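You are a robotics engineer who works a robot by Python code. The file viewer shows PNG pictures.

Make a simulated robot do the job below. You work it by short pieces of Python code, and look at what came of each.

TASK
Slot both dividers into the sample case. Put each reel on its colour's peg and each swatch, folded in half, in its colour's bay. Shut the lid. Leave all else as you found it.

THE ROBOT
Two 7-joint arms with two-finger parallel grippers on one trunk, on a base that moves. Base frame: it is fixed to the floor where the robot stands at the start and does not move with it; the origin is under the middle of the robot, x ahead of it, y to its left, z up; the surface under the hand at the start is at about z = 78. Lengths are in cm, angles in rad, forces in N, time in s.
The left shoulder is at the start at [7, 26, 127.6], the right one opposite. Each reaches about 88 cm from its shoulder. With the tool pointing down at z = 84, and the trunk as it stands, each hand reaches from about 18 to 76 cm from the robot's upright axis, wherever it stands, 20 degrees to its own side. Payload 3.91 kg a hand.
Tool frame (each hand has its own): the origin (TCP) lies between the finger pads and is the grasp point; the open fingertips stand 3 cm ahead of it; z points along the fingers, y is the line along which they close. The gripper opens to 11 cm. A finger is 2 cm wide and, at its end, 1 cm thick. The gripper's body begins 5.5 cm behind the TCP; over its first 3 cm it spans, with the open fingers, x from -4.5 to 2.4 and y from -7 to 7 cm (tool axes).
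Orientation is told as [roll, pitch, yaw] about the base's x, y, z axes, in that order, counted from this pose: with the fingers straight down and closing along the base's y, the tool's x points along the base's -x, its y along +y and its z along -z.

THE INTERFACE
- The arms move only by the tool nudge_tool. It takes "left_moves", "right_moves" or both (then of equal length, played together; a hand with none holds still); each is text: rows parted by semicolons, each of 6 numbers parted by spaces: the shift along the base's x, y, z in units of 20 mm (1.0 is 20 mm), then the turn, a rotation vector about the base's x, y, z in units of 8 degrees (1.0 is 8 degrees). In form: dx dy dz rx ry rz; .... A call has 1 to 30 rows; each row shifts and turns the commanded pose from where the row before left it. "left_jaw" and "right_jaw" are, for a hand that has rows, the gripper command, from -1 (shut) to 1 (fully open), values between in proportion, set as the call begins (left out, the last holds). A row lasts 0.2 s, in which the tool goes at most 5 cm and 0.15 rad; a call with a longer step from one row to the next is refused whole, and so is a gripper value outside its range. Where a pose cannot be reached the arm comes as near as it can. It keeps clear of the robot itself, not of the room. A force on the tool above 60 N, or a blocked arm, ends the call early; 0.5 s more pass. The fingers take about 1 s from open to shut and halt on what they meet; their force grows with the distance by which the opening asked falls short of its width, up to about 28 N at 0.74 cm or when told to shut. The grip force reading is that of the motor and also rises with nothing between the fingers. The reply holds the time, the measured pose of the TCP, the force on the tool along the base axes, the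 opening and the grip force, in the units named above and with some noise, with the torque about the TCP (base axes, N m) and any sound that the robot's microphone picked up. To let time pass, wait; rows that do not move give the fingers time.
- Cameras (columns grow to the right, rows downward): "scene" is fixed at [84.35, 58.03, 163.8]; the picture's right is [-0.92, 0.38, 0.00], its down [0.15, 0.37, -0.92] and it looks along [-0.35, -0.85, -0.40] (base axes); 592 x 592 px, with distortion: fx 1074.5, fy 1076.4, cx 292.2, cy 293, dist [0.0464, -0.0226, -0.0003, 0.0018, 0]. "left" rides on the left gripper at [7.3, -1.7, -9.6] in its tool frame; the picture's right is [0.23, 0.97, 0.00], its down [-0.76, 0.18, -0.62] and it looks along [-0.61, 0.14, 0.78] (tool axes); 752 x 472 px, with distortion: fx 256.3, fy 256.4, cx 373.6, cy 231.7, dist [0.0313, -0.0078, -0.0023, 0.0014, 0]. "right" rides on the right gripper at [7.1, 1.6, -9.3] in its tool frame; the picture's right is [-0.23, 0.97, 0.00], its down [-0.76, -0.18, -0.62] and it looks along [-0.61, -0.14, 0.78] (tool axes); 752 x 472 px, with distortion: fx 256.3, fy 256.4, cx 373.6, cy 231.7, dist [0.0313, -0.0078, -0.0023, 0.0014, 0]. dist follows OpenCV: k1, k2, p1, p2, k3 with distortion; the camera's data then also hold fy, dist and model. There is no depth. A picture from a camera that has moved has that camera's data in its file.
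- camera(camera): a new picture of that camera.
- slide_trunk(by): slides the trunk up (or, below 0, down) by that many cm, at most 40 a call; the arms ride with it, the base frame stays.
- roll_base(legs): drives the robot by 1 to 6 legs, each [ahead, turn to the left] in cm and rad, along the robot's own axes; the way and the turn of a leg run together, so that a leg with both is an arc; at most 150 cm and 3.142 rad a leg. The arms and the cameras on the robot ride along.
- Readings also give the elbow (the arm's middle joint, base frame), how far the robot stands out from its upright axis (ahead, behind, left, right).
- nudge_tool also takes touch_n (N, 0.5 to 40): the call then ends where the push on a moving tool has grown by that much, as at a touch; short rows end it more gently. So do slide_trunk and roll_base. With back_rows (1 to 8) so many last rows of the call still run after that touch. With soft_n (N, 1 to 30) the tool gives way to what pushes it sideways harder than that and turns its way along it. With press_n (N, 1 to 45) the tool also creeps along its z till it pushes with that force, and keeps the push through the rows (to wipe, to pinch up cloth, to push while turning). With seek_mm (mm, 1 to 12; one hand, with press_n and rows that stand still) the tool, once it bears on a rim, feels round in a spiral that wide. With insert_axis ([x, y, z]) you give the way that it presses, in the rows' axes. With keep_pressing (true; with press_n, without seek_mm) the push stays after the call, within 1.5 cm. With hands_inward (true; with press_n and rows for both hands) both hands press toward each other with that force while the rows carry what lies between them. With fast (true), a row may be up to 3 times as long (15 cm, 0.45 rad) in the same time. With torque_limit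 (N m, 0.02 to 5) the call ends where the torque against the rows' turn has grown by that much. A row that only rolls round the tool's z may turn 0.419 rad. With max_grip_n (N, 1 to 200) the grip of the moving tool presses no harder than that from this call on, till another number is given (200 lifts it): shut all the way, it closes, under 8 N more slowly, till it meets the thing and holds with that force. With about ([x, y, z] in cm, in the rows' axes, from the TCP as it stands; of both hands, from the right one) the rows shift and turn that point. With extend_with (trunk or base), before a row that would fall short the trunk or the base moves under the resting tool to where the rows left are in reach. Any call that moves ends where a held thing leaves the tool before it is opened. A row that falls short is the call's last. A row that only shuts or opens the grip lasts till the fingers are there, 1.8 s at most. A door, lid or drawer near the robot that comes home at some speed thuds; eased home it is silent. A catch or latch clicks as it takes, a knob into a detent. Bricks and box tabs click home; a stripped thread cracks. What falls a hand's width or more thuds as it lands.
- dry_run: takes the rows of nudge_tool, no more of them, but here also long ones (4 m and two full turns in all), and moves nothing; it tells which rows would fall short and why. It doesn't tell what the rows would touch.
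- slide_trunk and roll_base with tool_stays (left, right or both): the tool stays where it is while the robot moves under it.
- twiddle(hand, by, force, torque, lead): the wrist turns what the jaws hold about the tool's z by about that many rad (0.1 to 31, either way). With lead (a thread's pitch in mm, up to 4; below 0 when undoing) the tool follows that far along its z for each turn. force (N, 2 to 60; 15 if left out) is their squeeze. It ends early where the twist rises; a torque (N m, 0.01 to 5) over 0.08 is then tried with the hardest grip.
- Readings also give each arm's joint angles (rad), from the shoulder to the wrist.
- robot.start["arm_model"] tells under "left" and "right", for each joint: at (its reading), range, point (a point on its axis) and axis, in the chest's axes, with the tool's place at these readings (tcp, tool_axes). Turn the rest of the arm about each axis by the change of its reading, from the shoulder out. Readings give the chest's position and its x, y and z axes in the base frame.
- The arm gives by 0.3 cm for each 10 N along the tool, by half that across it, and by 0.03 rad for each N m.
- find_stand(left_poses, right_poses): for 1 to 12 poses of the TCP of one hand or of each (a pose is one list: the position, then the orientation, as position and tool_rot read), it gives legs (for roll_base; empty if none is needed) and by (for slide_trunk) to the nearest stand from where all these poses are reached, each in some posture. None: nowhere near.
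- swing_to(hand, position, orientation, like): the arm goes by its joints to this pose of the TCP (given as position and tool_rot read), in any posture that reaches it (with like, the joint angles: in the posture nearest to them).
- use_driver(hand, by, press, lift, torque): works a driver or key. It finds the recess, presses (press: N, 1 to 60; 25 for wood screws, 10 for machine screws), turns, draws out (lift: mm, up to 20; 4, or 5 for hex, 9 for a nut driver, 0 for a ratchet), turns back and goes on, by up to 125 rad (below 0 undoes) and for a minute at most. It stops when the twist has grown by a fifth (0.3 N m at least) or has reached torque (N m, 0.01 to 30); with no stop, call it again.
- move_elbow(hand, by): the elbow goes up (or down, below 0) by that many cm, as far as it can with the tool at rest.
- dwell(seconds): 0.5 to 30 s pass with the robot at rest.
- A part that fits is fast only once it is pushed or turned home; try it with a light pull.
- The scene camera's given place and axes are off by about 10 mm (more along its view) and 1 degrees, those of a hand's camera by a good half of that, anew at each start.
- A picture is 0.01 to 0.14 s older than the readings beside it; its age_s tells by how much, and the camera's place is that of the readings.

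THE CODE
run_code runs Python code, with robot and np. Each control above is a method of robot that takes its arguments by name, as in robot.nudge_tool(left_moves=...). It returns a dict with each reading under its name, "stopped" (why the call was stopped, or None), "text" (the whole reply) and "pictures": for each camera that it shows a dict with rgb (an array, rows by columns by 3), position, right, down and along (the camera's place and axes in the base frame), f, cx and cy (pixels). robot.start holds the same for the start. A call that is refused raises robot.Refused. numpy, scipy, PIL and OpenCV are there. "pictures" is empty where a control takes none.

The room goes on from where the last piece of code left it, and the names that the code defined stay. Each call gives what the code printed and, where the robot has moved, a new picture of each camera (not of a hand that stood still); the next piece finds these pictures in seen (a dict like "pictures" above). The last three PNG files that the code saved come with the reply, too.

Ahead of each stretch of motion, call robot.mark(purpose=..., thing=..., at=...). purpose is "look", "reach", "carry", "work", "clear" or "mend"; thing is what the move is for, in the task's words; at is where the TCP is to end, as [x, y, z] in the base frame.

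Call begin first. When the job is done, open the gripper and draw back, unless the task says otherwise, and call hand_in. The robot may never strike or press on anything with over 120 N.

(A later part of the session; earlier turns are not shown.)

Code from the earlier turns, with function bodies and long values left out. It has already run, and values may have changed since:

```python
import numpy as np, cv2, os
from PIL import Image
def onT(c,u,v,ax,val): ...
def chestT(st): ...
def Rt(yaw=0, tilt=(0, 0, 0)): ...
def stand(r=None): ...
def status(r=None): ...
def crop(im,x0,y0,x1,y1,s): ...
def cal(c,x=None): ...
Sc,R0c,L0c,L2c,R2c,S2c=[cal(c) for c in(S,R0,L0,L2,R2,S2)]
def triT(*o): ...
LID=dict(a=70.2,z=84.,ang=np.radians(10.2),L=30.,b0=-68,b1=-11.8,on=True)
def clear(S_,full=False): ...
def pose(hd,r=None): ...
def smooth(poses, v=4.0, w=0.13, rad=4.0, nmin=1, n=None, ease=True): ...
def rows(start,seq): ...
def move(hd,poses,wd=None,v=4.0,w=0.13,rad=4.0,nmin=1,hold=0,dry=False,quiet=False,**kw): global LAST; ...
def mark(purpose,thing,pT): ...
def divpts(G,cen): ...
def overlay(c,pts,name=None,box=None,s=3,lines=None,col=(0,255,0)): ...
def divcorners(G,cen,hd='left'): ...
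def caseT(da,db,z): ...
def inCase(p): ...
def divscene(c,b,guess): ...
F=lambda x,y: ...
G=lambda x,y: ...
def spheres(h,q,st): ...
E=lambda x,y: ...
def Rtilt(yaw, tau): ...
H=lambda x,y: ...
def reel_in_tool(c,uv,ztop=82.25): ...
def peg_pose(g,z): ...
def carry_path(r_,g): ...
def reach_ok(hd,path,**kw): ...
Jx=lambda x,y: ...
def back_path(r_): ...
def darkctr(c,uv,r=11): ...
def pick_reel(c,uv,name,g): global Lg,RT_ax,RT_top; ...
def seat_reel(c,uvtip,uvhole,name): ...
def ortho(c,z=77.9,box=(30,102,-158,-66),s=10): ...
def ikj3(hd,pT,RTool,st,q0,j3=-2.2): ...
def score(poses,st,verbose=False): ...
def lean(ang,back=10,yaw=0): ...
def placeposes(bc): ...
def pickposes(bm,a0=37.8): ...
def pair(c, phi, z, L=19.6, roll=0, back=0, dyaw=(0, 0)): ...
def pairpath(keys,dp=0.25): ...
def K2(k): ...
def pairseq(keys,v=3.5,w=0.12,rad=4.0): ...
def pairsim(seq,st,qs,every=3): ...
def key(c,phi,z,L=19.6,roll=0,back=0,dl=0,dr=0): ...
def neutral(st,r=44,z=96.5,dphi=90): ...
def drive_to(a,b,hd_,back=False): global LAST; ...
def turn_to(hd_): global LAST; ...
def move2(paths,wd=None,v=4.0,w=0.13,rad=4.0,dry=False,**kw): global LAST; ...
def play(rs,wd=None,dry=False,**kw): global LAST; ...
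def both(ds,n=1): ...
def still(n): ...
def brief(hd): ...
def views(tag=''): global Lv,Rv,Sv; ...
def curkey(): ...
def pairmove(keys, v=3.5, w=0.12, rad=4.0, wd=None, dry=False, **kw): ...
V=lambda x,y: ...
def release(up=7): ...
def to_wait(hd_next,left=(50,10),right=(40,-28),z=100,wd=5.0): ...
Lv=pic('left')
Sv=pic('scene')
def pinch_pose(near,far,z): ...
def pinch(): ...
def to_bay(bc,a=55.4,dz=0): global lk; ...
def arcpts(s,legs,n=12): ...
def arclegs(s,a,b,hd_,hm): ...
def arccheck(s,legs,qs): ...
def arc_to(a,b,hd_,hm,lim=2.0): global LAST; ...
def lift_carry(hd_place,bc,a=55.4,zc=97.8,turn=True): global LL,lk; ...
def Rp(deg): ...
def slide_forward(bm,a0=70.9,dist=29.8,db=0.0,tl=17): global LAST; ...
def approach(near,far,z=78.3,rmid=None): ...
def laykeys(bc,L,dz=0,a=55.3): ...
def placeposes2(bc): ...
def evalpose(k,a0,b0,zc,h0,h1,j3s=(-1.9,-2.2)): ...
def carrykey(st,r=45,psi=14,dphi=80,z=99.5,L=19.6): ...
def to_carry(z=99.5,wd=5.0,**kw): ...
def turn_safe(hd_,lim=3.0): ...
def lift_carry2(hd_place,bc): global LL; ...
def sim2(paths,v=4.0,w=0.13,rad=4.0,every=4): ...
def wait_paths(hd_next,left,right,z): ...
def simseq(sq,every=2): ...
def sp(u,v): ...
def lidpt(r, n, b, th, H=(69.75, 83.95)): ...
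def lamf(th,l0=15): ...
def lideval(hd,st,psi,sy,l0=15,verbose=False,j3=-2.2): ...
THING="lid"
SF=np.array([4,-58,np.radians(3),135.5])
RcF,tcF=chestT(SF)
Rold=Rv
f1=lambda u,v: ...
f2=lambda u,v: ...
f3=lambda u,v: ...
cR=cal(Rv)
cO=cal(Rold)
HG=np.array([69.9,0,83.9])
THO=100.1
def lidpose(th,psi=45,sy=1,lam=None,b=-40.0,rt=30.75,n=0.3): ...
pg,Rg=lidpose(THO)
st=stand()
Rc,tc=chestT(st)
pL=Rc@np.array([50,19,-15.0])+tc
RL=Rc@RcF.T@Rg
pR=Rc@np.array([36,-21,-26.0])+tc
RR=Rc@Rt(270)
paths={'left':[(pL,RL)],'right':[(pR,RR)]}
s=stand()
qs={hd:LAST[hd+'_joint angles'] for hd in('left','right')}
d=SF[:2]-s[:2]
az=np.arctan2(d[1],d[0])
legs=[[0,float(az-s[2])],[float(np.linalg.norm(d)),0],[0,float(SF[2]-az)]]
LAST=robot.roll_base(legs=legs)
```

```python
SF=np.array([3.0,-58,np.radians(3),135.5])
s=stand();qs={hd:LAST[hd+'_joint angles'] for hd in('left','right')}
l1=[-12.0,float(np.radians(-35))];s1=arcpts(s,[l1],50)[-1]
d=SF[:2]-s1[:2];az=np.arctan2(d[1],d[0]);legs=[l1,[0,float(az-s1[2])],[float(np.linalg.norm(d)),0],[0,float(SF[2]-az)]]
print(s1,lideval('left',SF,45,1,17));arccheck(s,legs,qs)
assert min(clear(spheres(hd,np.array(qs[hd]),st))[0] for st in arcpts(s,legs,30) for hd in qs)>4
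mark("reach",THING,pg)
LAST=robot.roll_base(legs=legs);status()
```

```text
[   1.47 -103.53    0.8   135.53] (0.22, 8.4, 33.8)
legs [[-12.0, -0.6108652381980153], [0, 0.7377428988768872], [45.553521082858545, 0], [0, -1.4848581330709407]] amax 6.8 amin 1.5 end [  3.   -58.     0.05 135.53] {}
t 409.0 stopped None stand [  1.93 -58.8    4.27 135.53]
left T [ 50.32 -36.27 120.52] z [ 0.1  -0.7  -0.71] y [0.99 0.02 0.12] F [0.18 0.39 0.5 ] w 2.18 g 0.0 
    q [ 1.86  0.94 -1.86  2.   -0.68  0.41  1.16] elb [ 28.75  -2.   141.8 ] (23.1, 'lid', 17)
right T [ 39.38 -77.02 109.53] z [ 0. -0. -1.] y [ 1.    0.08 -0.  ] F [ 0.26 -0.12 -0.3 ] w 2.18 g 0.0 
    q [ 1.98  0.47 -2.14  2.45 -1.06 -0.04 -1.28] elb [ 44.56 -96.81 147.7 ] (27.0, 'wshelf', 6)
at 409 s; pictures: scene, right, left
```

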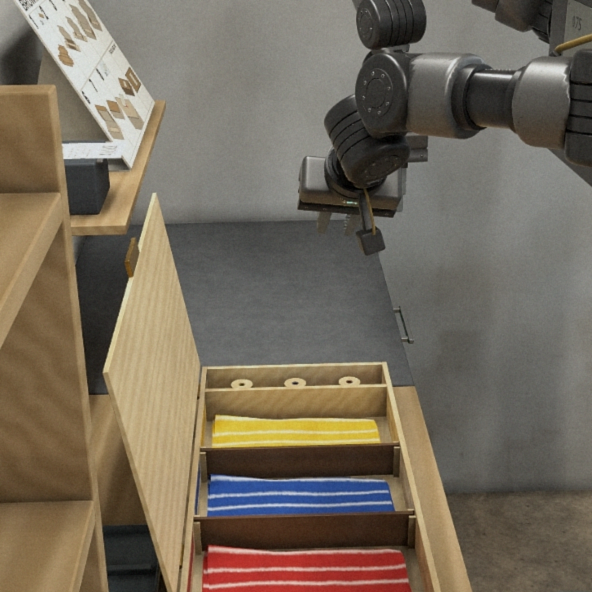

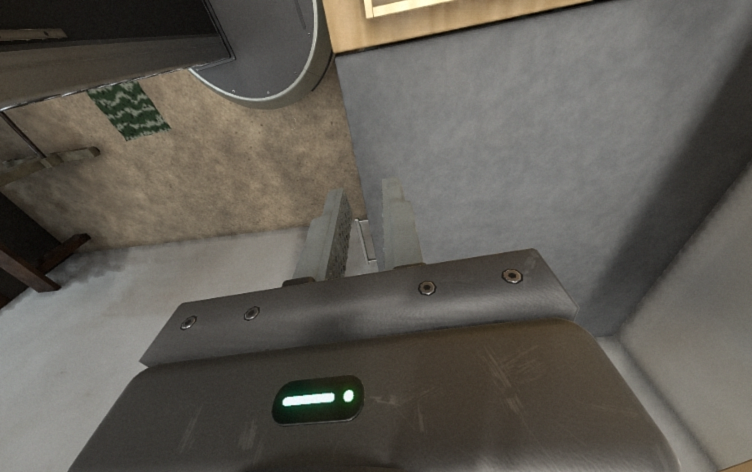

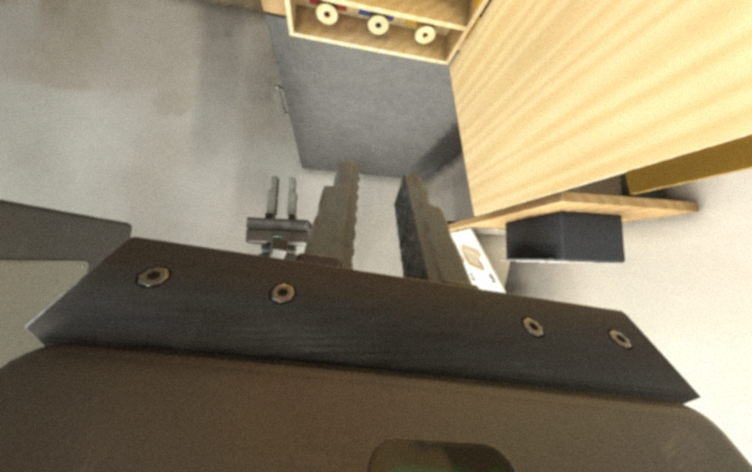

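```python
seq=[lidpose(THO,rt=35),lidpose(THO)]+[lidpose(t) for t in np.linspace(THO,0,21)[1:]]+[lidpose(-1.2),lidpose(-0.5,rt=36)]
t=robot.dry_run(left_moves=';'.join(rows(pose('left'),seq)))['text'];print(t)
s_=list(smooth([pose('left'),seq[0],seq[1]]))+seq[2:]
LID['on']=False;simseq({'left':s_},2);LID['on']=True
```

```text
every row is in reach
0  ok [ 1.85  0.9  -1.86  1.92 -0.68  0.44  1.14] 33.2 (15, 18)
2  ok [ 1.83  0.75 -1.88  1.63 -0.68  0.58  1.05] 34.7 (15, 18)
4  ok [ 1.81  0.55 -1.94  1.25 -0.68  0.77  0.94] 37.6 (15, 18)
6  ok [ 1.75  0.27 -2.1   0.67 -0.63  1.11  0.86] 39.3 (3, 18)
8  ok [ 1.65  0.18 -2.18  0.46 -0.54  1.21  0.88] 36.5 (4, 18)
10  ok [ 1.66  0.5  -1.77  1.1  -0.78  0.67  0.71] 38.1 (15, 18)
12  ok [ 1.6   0.71 -1.67  1.51 -0.71  0.39  0.76] 34.9 (15, 18)
14  ok [ 1.54  0.85 -1.65  1.81 -0.61  0.18  0.74] 32.7 (15, 18)
16  ok [ 1.44  0.97 -1.67  2.03 -0.49 -0.02  0.64] 31.1 (16, 18)
18  ok [ 1.3   1.05 -1.7   2.18 -0.32 -0.19  0.44] 30.5 (16, 18)
20  ok [ 1.1   1.1  -1.74  2.24 -0.07 -0.28  0.14] 31.2 (16, 18)
22  ok [ 0.87  1.1  -1.78  2.22  0.21 -0.26 -0.2 ] 32.9 (17, 18)
24  ok [ 0.68  1.04 -1.81  2.11  0.44 -0.14 -0.46] 35.3 (17, 18)
26  ok [ 0.53  0.95 -1.83  1.92  0.62  0.02 -0.6 ] 38.5 (17, 18)
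28  ok [ 0.42  0.83 -1.82  1.65  0.76  0.2  -0.63] 40.0 (0, 0)
30  ok [ 0.33  0.85 -1.85  1.7   0.84  0.23 -0.72] 40.0 (0, 0)
{('left', 'case'): (2.9, 18, 28), ('left', 'table'): (2.5, 18, 29)} arm-arm 30.5
at 409 s; pictures: scene
```

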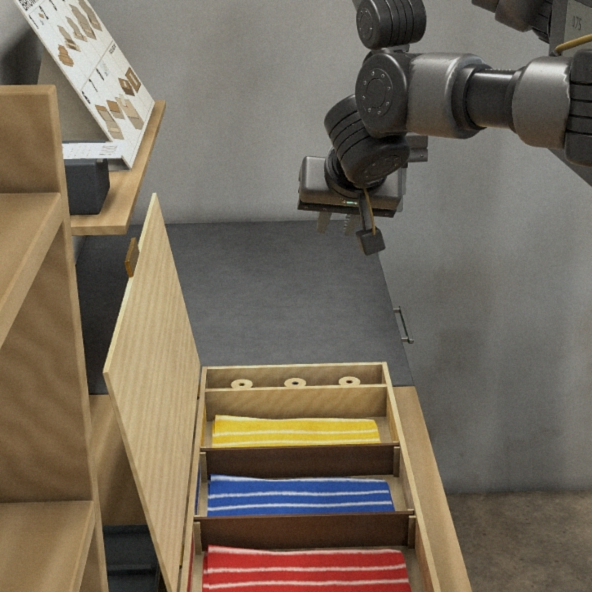

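```python
mark("reach",THING,lidpose(THO)[0])
p0,R0_=pose('left');pa,Ra=lidpose(THO,rt=35.2)
move('left',[(pa,Ra),lidpose(THO,rt=33.6)],v=3.8,rad=1.5)
views()
def lp(r,n,b,th=THO):
    t=np.radians(th);return HG+np.array([-np.cos(t),0,np.sin(t)])*r+np.array([np.sin(t),0,np.cos(t)])*n+[0,b,0]
def tablines(th=THO):
    ln=[]
    for n in(0.08,0.52):ln+=[(lp(29.8,n,-36.25,th),lp(31.96,n,-36.25,th)),(lp(31.96,n,-36.25,th),lp(31.96,n,-44.25,th))]
    ln+=[(lp(29.8,0,-34,th),lp(29.8,0,-68.3,th))]
    return ln
o=overlay(Lv,[],box=(260,40,520,280),s=4,lines=tablines())
Image.fromarray(np.hstack([o[:,200:900],crop(Lv['rgb'],260,40,520,280,4)[:,200:900]])).save('a.png')
Image.fromarray(crop(Sv['rgb'],60,150,220,330,6)).save('b.png')
print(pose('left')[0]-lidpose(THO,rt=33.6)[0])
```

```text
left t 411.4 T [ 75.81 -37.88 119.02] z [ 0.09 -0.71 -0.7 ] F [0.08 0.35 0.8 ] w 2.18 g 0.1 q [ 1.68  0.16 -2.22  0.43 -0.5   1.27  0.94] elb [ 44.29 -25.96 137.9 ] (4.6, 'lid', 18)  ['stops so far: 2']
[-0.03 -0.   -0.01]
at 411 s; pictures: scene, left, a.png, b.png
```

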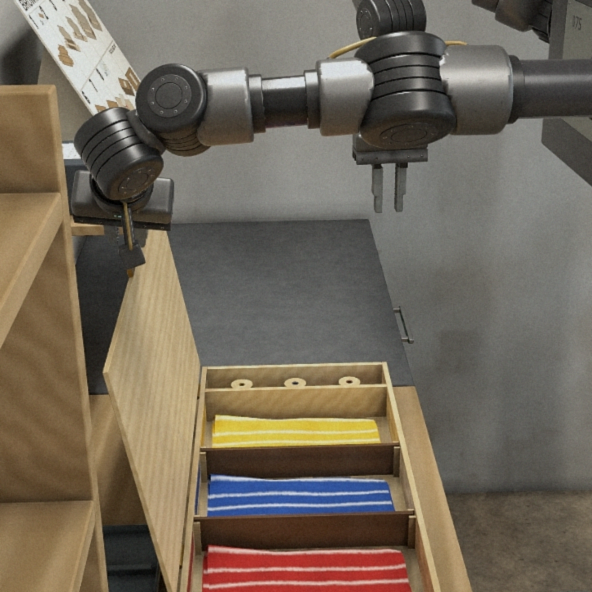

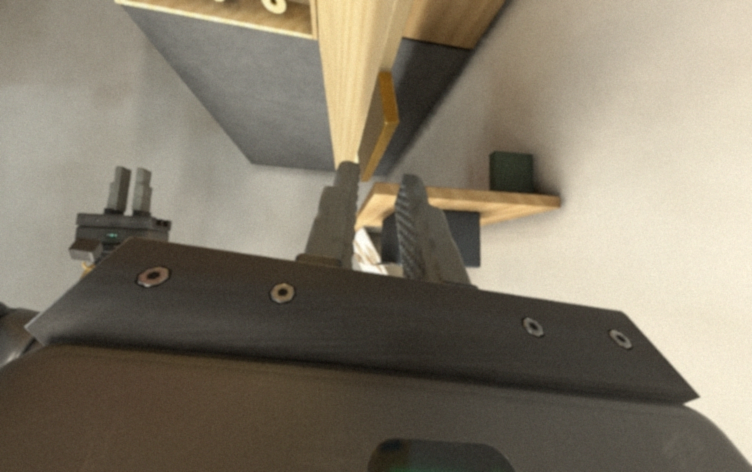

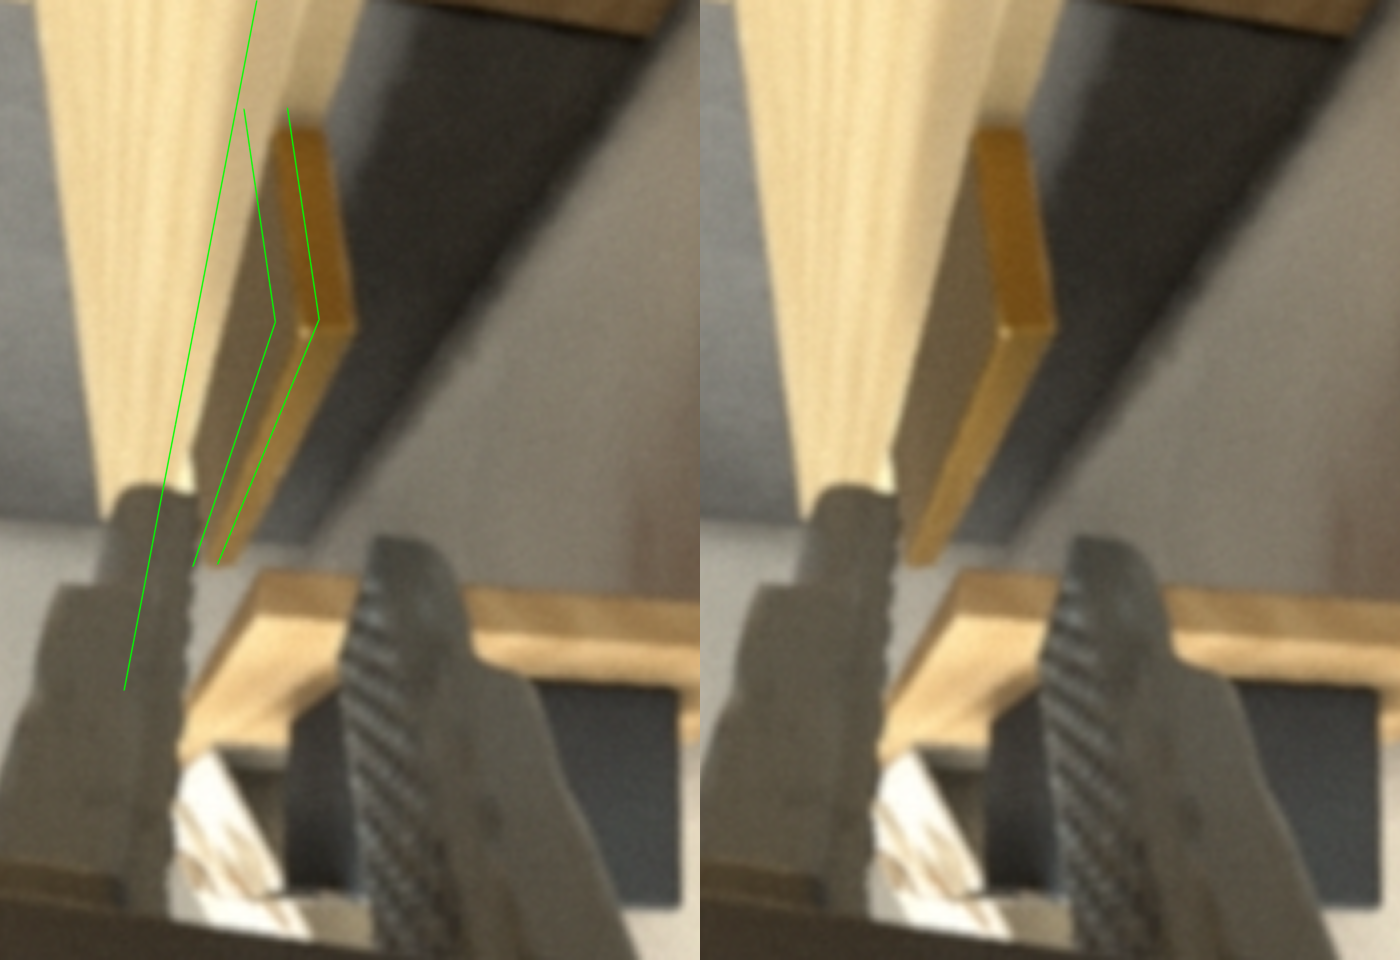

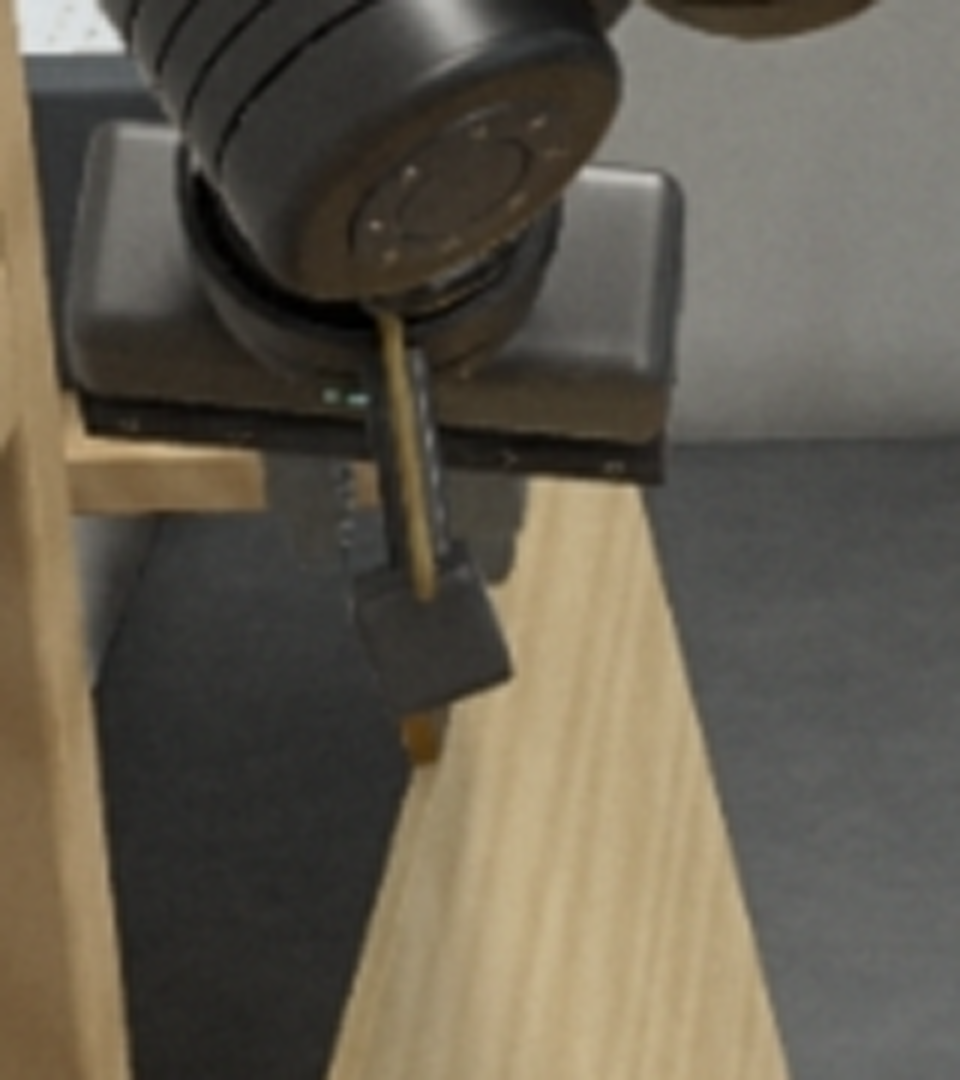

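```python
RTT=30.6
def lidp(th):return lidpose(th,rt=RTT,n=0.3+0.3*max(0,np.sin(np.radians(th))))
mark("work",THING,lidp(0)[0])
p0=pose('left')
seq=[lidpose(THO,rt=r,n=0.6) for r in(33.0,32.2,31.4,RTT)]+[lidp(t) for t in(99.3,98,96,94,92,90,88,86,84,82)]
play({'left':rows(p0,seq)},touch_n=10)
print(LAST['stopped'],LAST['left_torque'])
views()
o=overlay(Lv,[],box=(260,40,520,280),s=4,lines=tablines(82))
Image.fromarray(np.hstack([o[:,200:900],crop(Lv['rgb'],260,40,520,280,4)[:,200:900]])).save('a.png')
```

```text
left t 417.1 T [ 65.61 -37.88 116.28] z [ 0.23 -0.71 -0.67] F [0.08 0.35 0.4 ] w 2.18 g 0.0 q [ 1.69  0.66 -1.86  1.44 -0.57  0.49  0.83] elb [ 36.97  -9.38 138.6 ] (9.6, 'lid', 17)  ['stops so far: 2']
None [0.02, 0.03, -0.01]
at 417 s; pictures: scene, left, a.png
```

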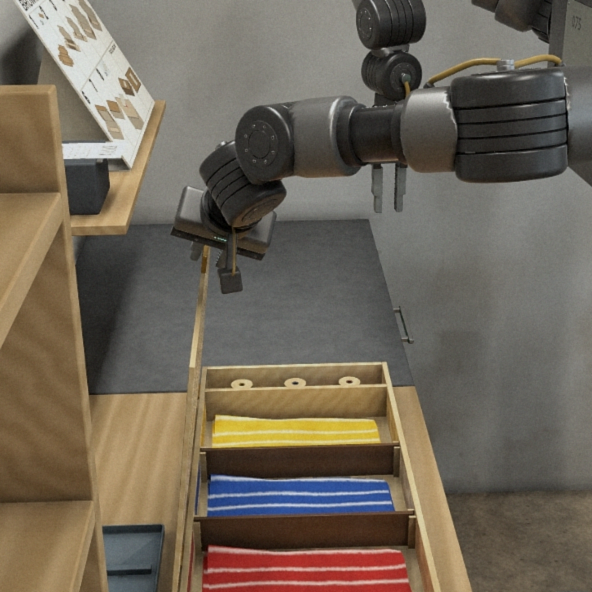

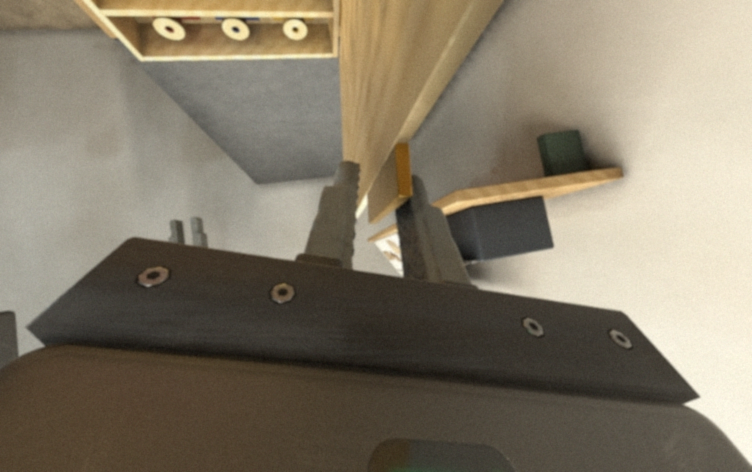

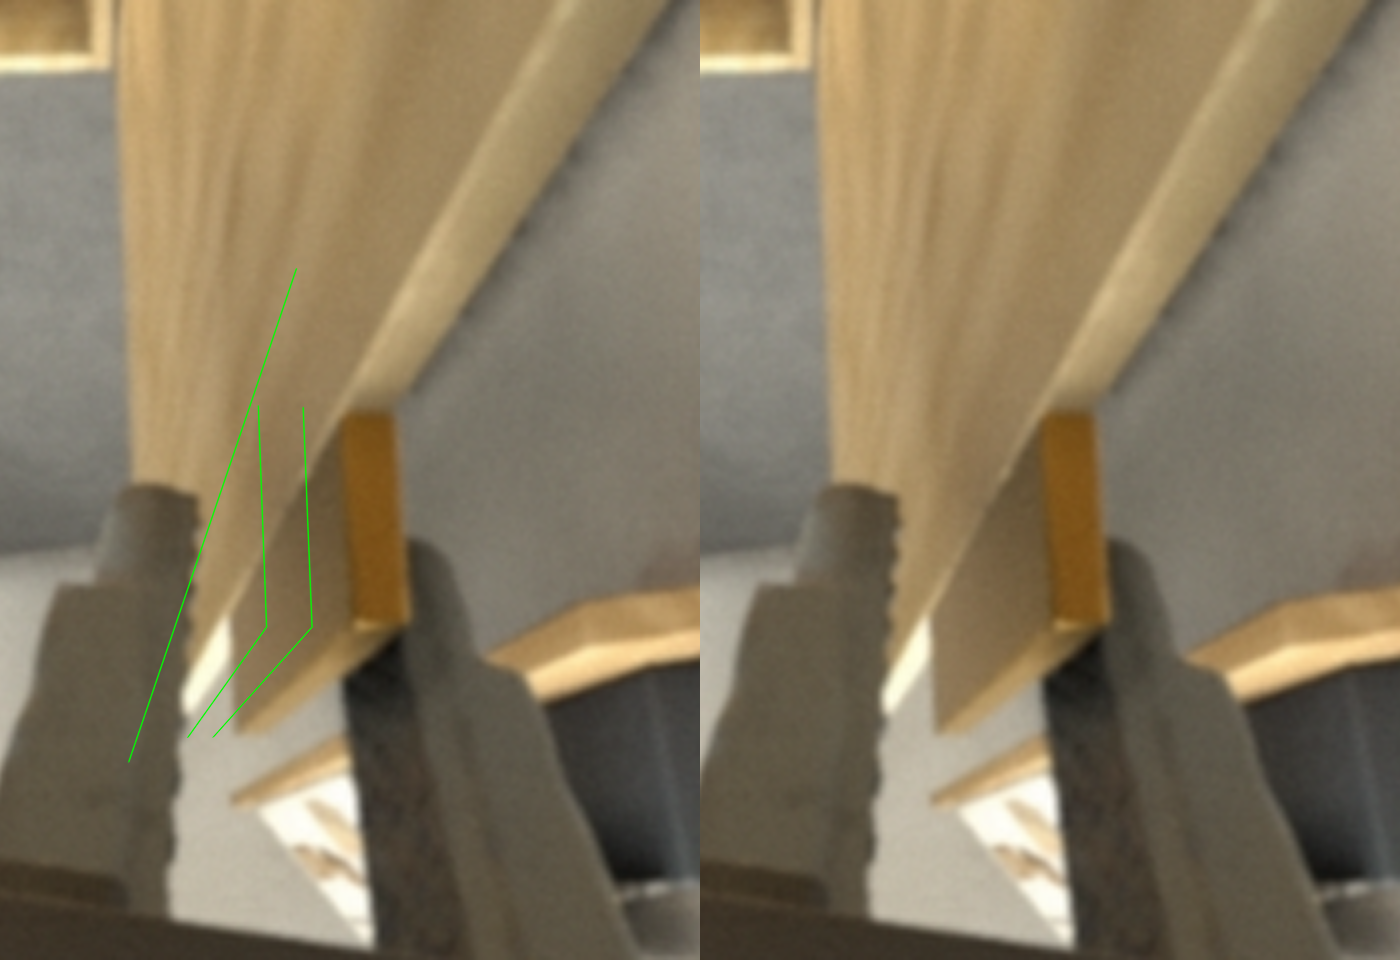

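```python
ths=82-np.cumsum([1.5,3]+[4.5]*14+[3.5,2.5,1.5])
print(ths[-1])
play({'left':rows(pose('left'),[lidp(t) for t in ths])})
print(LAST['stopped'],LAST['left_torque'])
views()
wl=[(np.array([40.26,-30,83.85]),np.array([40.26,-68.3,83.85]))]
o=overlay(Lv,[],box=(200,40,520,280),s=4,lines=tablines(ths[-1])+wl)
Image.fromarray(o).save('a.png')
```

```text
7.0
left t 421.3 T [ 37.54 -37.9   88.76] z [ 0.66 -0.71 -0.26] F [-0.39  0.18 -2.1 ] w 2.24 g 1.3 q [ 0.6   0.9  -2.    1.84  0.77  0.05 -0.59] elb [ 18.37  -3.66 113.4 ] (3.8, 'case', 18)  ['stops so far: 2']
None [0.11, 0.02, -0.03]
at 421 s; pictures: scene, left, a.png
```

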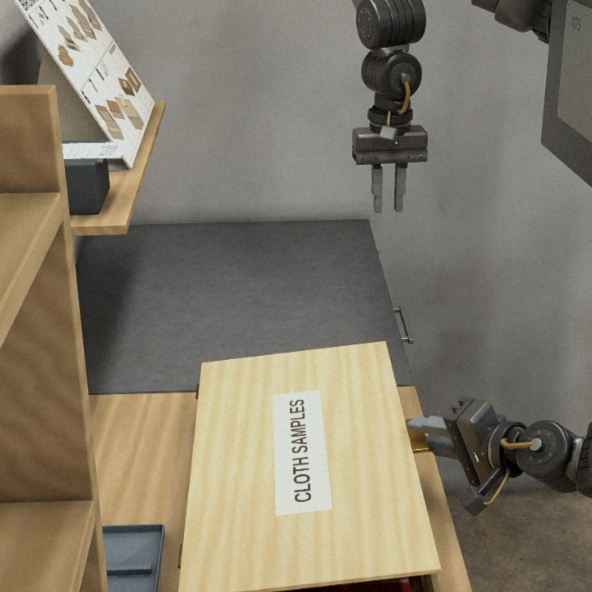

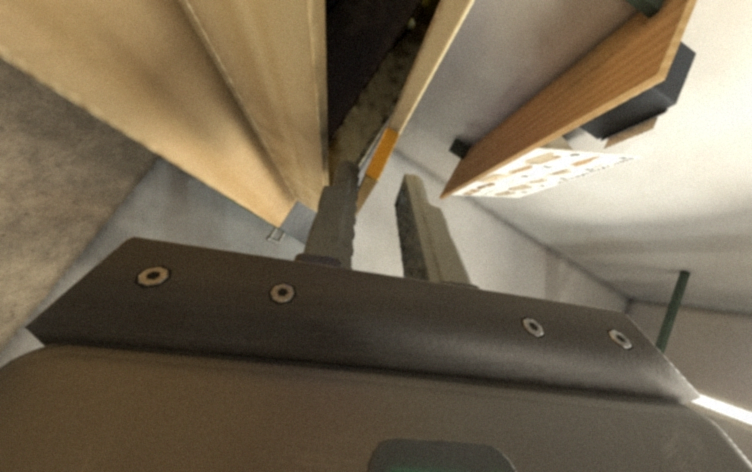

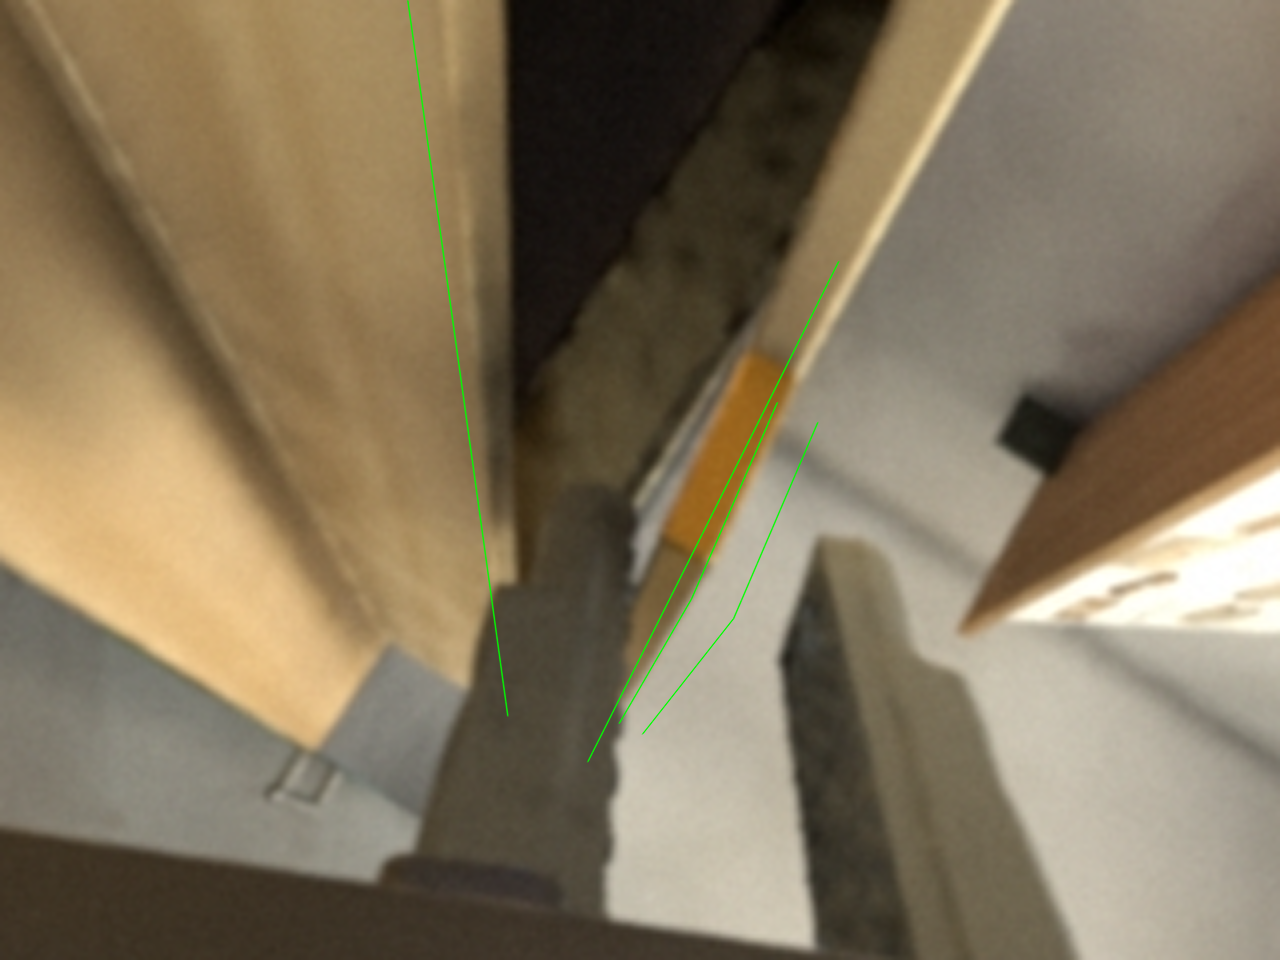

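```python
ths=[6.2,5.2,4.2,3.3,2.5,1.8,1.2,0.7,0.2,-0.3,-0.7,-1.1,-1.4,-1.7,-2.0,-2.3]
seq=[lidpose(t,rt=RTT-0.3*min(1,(i+1)/4),n=0.3) for i,t in enumerate(ths)]
mark("work",THING,seq[-4][0])
play({'left':rows(pose('left'),seq)},touch_n=8)
print(LAST['text'])
p,R=pose('left');print('tip centre',p+3*R[:,2],'upper tip',p+3*R[:,2]+1.1*R[:,1])
views()
o=overlay(Lv,[],box=(200,0,520,280),s=4,lines=tablines(0)+wl)
Image.fromarray(o).save('a.png')
Image.fromarray(crop(Sv['rgb'],170,330,520,592,3)).save('b.png')
```

```text
left t 424.8 T [ 37.67 -37.91  84.36] z [ 0.68 -0.71 -0.19] F [-0.18  0.47  2.4 ] w 2.24 g 0.9 q [ 0.5   0.79 -1.98  1.59  0.89  0.19 -0.57] elb [ 17.82  -6.75 109.7 ] (2.3, 'case', 18) stopped in row 15 (left hand): the force on the tool changed by as much as was asked; the commanded pose now lies on the row's line, as far along as the tool got ['stops so far: 2', "stopped in row 15 (left hand): the force on the tool changed by as much as was asked; the commanded pose now lies on the row's line, as far along as the tool got"]
t: 424.8
left_position: [21.9, -48.75, 84.36]
left_tool_rot: [1.375, -0.195, -2.697]
left_ft_force: [0.0, 0.5, 2.4]
left_torque: [-0.04, -0.03, -0.04]
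left_grip_width: 2.24
left_grasp_force: 0.9
left_joint angles: [0.503, 0.785, -1.977, 1.593, 0.888, 0.192, -0.574]
left_elbow: [14.3, -12.6, 109.7]
right_position: [9.71, -85.98, 109.52]
right_tool_rot: [0.0, 0.0, -1.852]
right_ft_force: [0.1, -0.3, -0.4]
right_torque: [0.04, 0.0, 0.0]
right_grip_width: 2.18
right_grasp_force: 0.0
right_joint angles: [1.976, 0.475, -2.138, 2.454, -1.061, -0.042, -1.279]
right_elbow: [7.6, -106.2, 147.7]
left joints allow a turn about the tool's z of: [2.618, -3.84]
trunk travel left (down, up): [-86.6, 7.4]
robot x, y, heading: [-19.02, -55.73, -0.285]
stands out: [46.0, 28.0, 59.0, 49.0]
chest position: [-18.93, -55.75, 135.52]
chest axes: [[0.9596, -0.2814, 0.0], [0.2814, 0.9596, -0.0001], [0.0001, 0.0001, 1.0]]
stops so far: 2
stopped in row 15 (left hand): the force on the tool changed by as much as was asked; the commanded pose now lies on the row's line, as far along as the tool got
tip centre [ 39.71 -40.03  83.79] upper tip [ 40.01 -40.03  84.85]
at 425 s; pictures: scene, left, a.png, b.png
```

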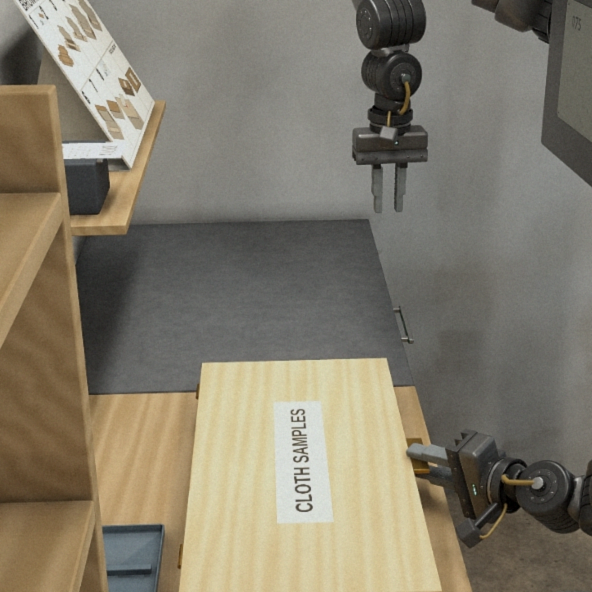

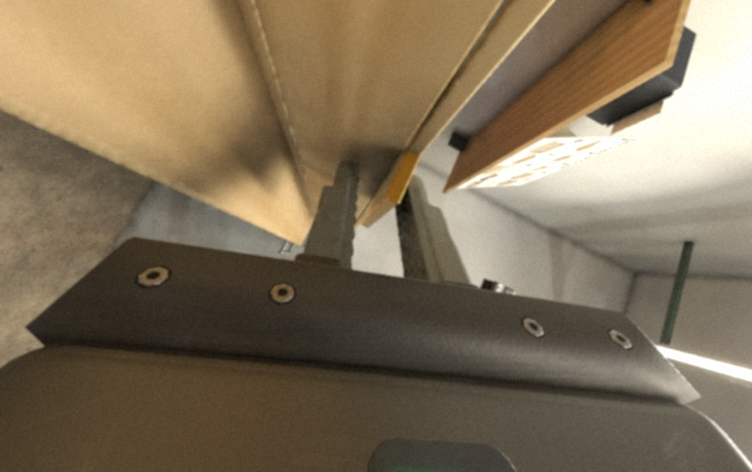

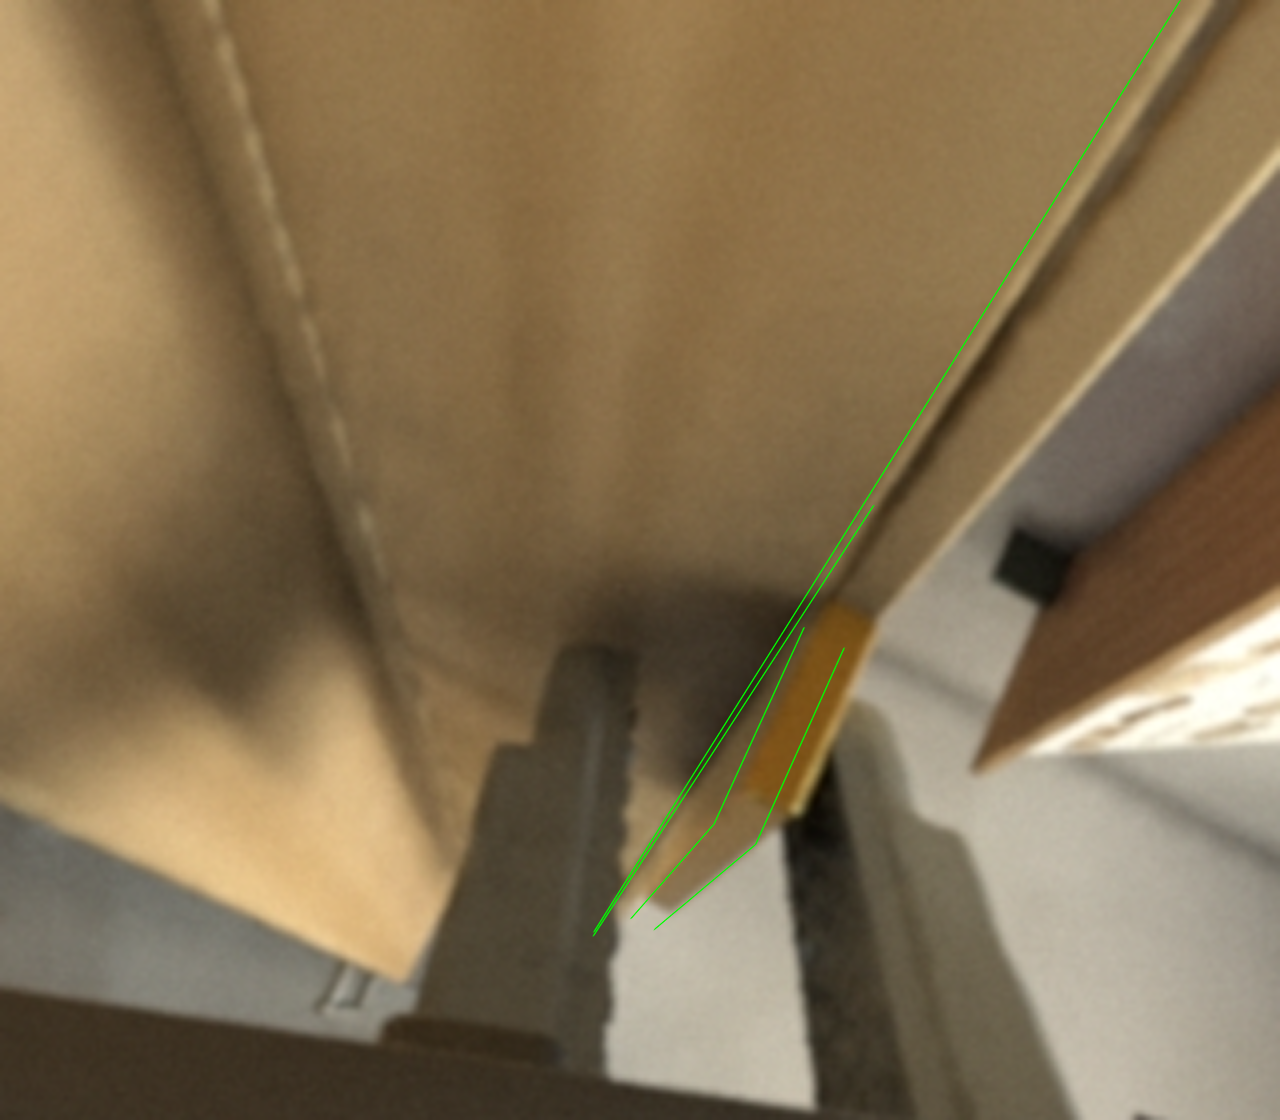

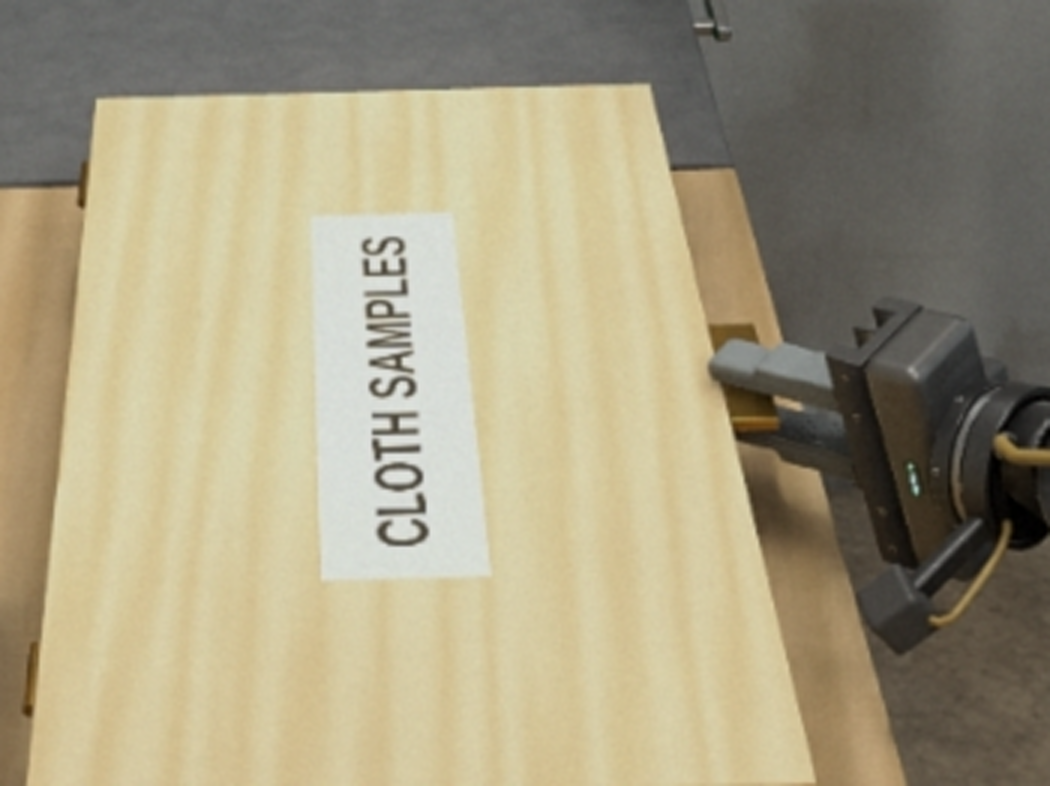

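```python
p,R=pose('left')
path=[(p+[-4.5,1.0,0.5],R),(p+[-10,7,12],R)]
sq=list(smooth([(p,R)]+path,3.0,0.13,1.5));LID['on']=False
md,worst=simseq({'left':sq},3)
mark("clear",THING,path[-1][0])
rs=rows((p,R),sq)
play({'left':rs,'right':['0 0 0 0 0 0']*len(rs)},wd=11.0)
views()
g=lambda u,v:(170+(u+.5)/3-.5,330+(v+.5)/3-.5)
print(onT(Sc,*g(97,98),1,-68.3),onT(Sc,*g(650,83),1,-68.3))
Image.fromarray(np.hstack([Sv['rgb'],robot.start['pictures']['scene']['rgb']])).save('a.png')
Image.fromarray(Lv['rgb']).resize((1504,944)).save('b.png')
```

```text
0  ok [ 0.49  0.8  -1.99  1.62  0.91  0.2  -0.6 ] 40.0 (0, 0)
3  ok [ 0.47  0.96 -2.05  1.84  0.94  0.22 -0.72] 40.0 (0, 0)
6  ok [ 0.51  1.16 -2.11  2.08  0.91  0.25 -0.81] 40.0 (0, 0)
7  ok [ 0.52  1.2  -2.12  2.11  0.91  0.27 -0.82] 40.0 (0, 0)
{('left', 'table'): (3.0, 18, 0), ('left', 'case'): (3.7, 18, 0)} arm-arm 40.0
left t 426.8 T [ 27.6  -30.9   96.33] z [ 0.68 -0.71 -0.2 ] F [-0.07  0.19  0.4 ] w 11.0 g 0.1 q [ 0.5   1.2  -2.1   2.11  0.89  0.26 -0.83] elb [ 10.67   2.31 120.7 ] (16.1, 'case', 18)  ['stops so far: 2']
right t 426.8 T [ 39.32 -77.05 109.5 ] z [-0. -0. -1.] F [ 0.14 -0.37 -0.6 ] w 10.96 g 0.1 q [ 1.97  0.47 -2.14  2.46 -1.06 -0.04 -1.28] elb [ 44.62 -96.68 147.7 ] (26.9, 'wshelf', 6)  
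[ 69.57 -68.3   84.66] [ 40.09 -68.3   84.59]
at 427 s; pictures: scene, right, left, a.png, b.png
```

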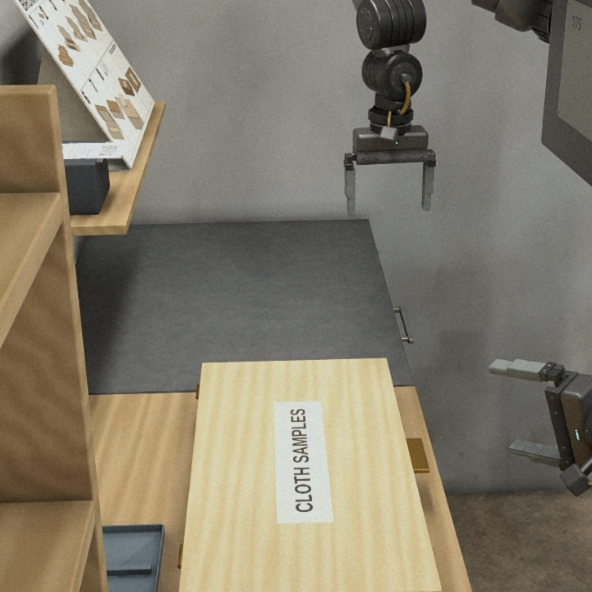

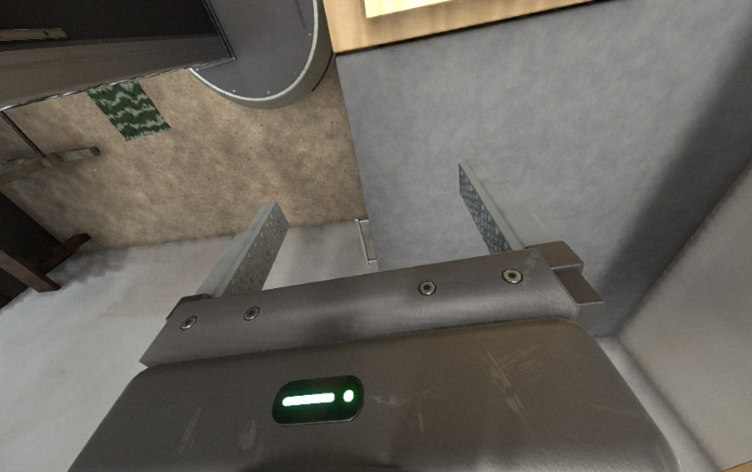

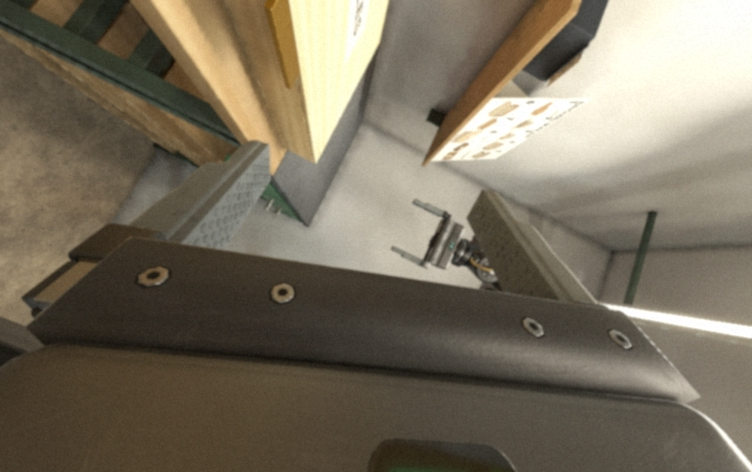

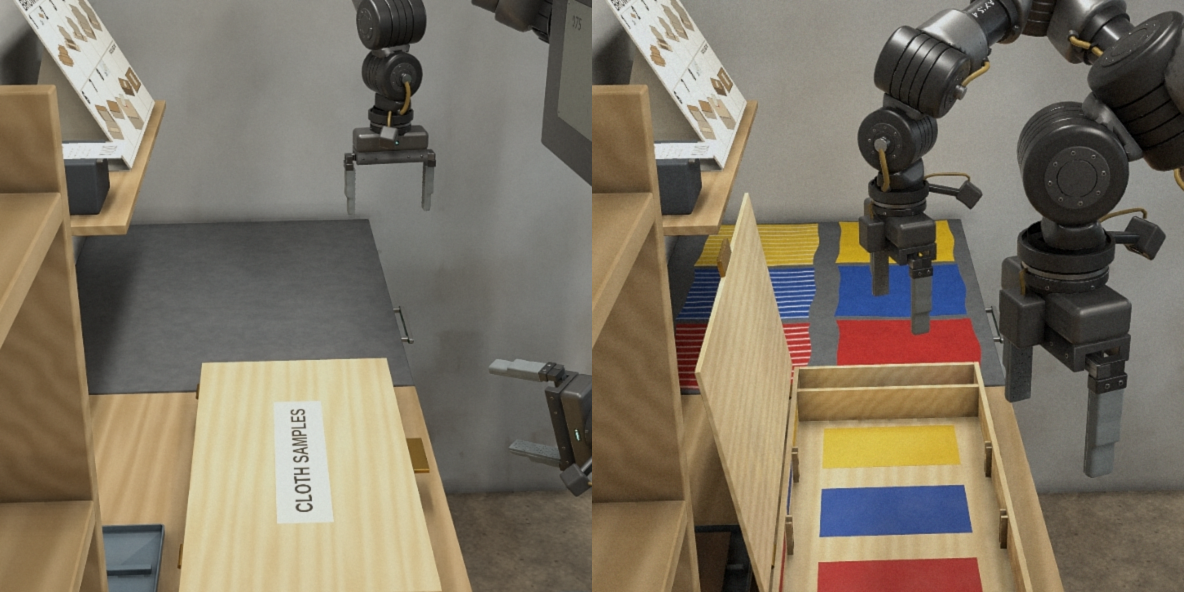

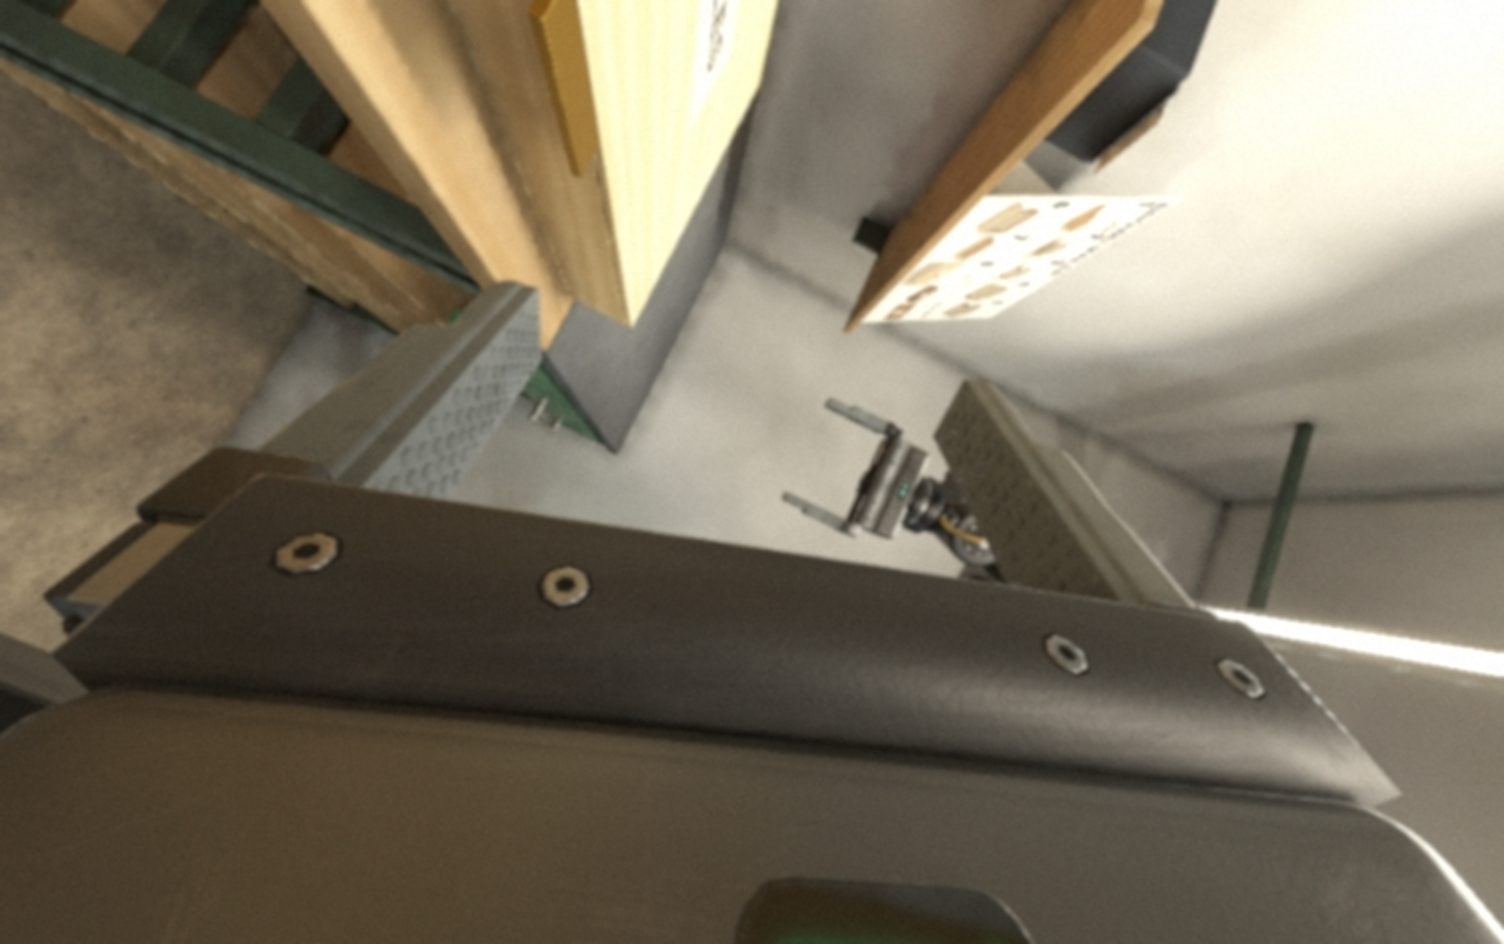

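Request:
hand_in()

```text
Handed in.
```

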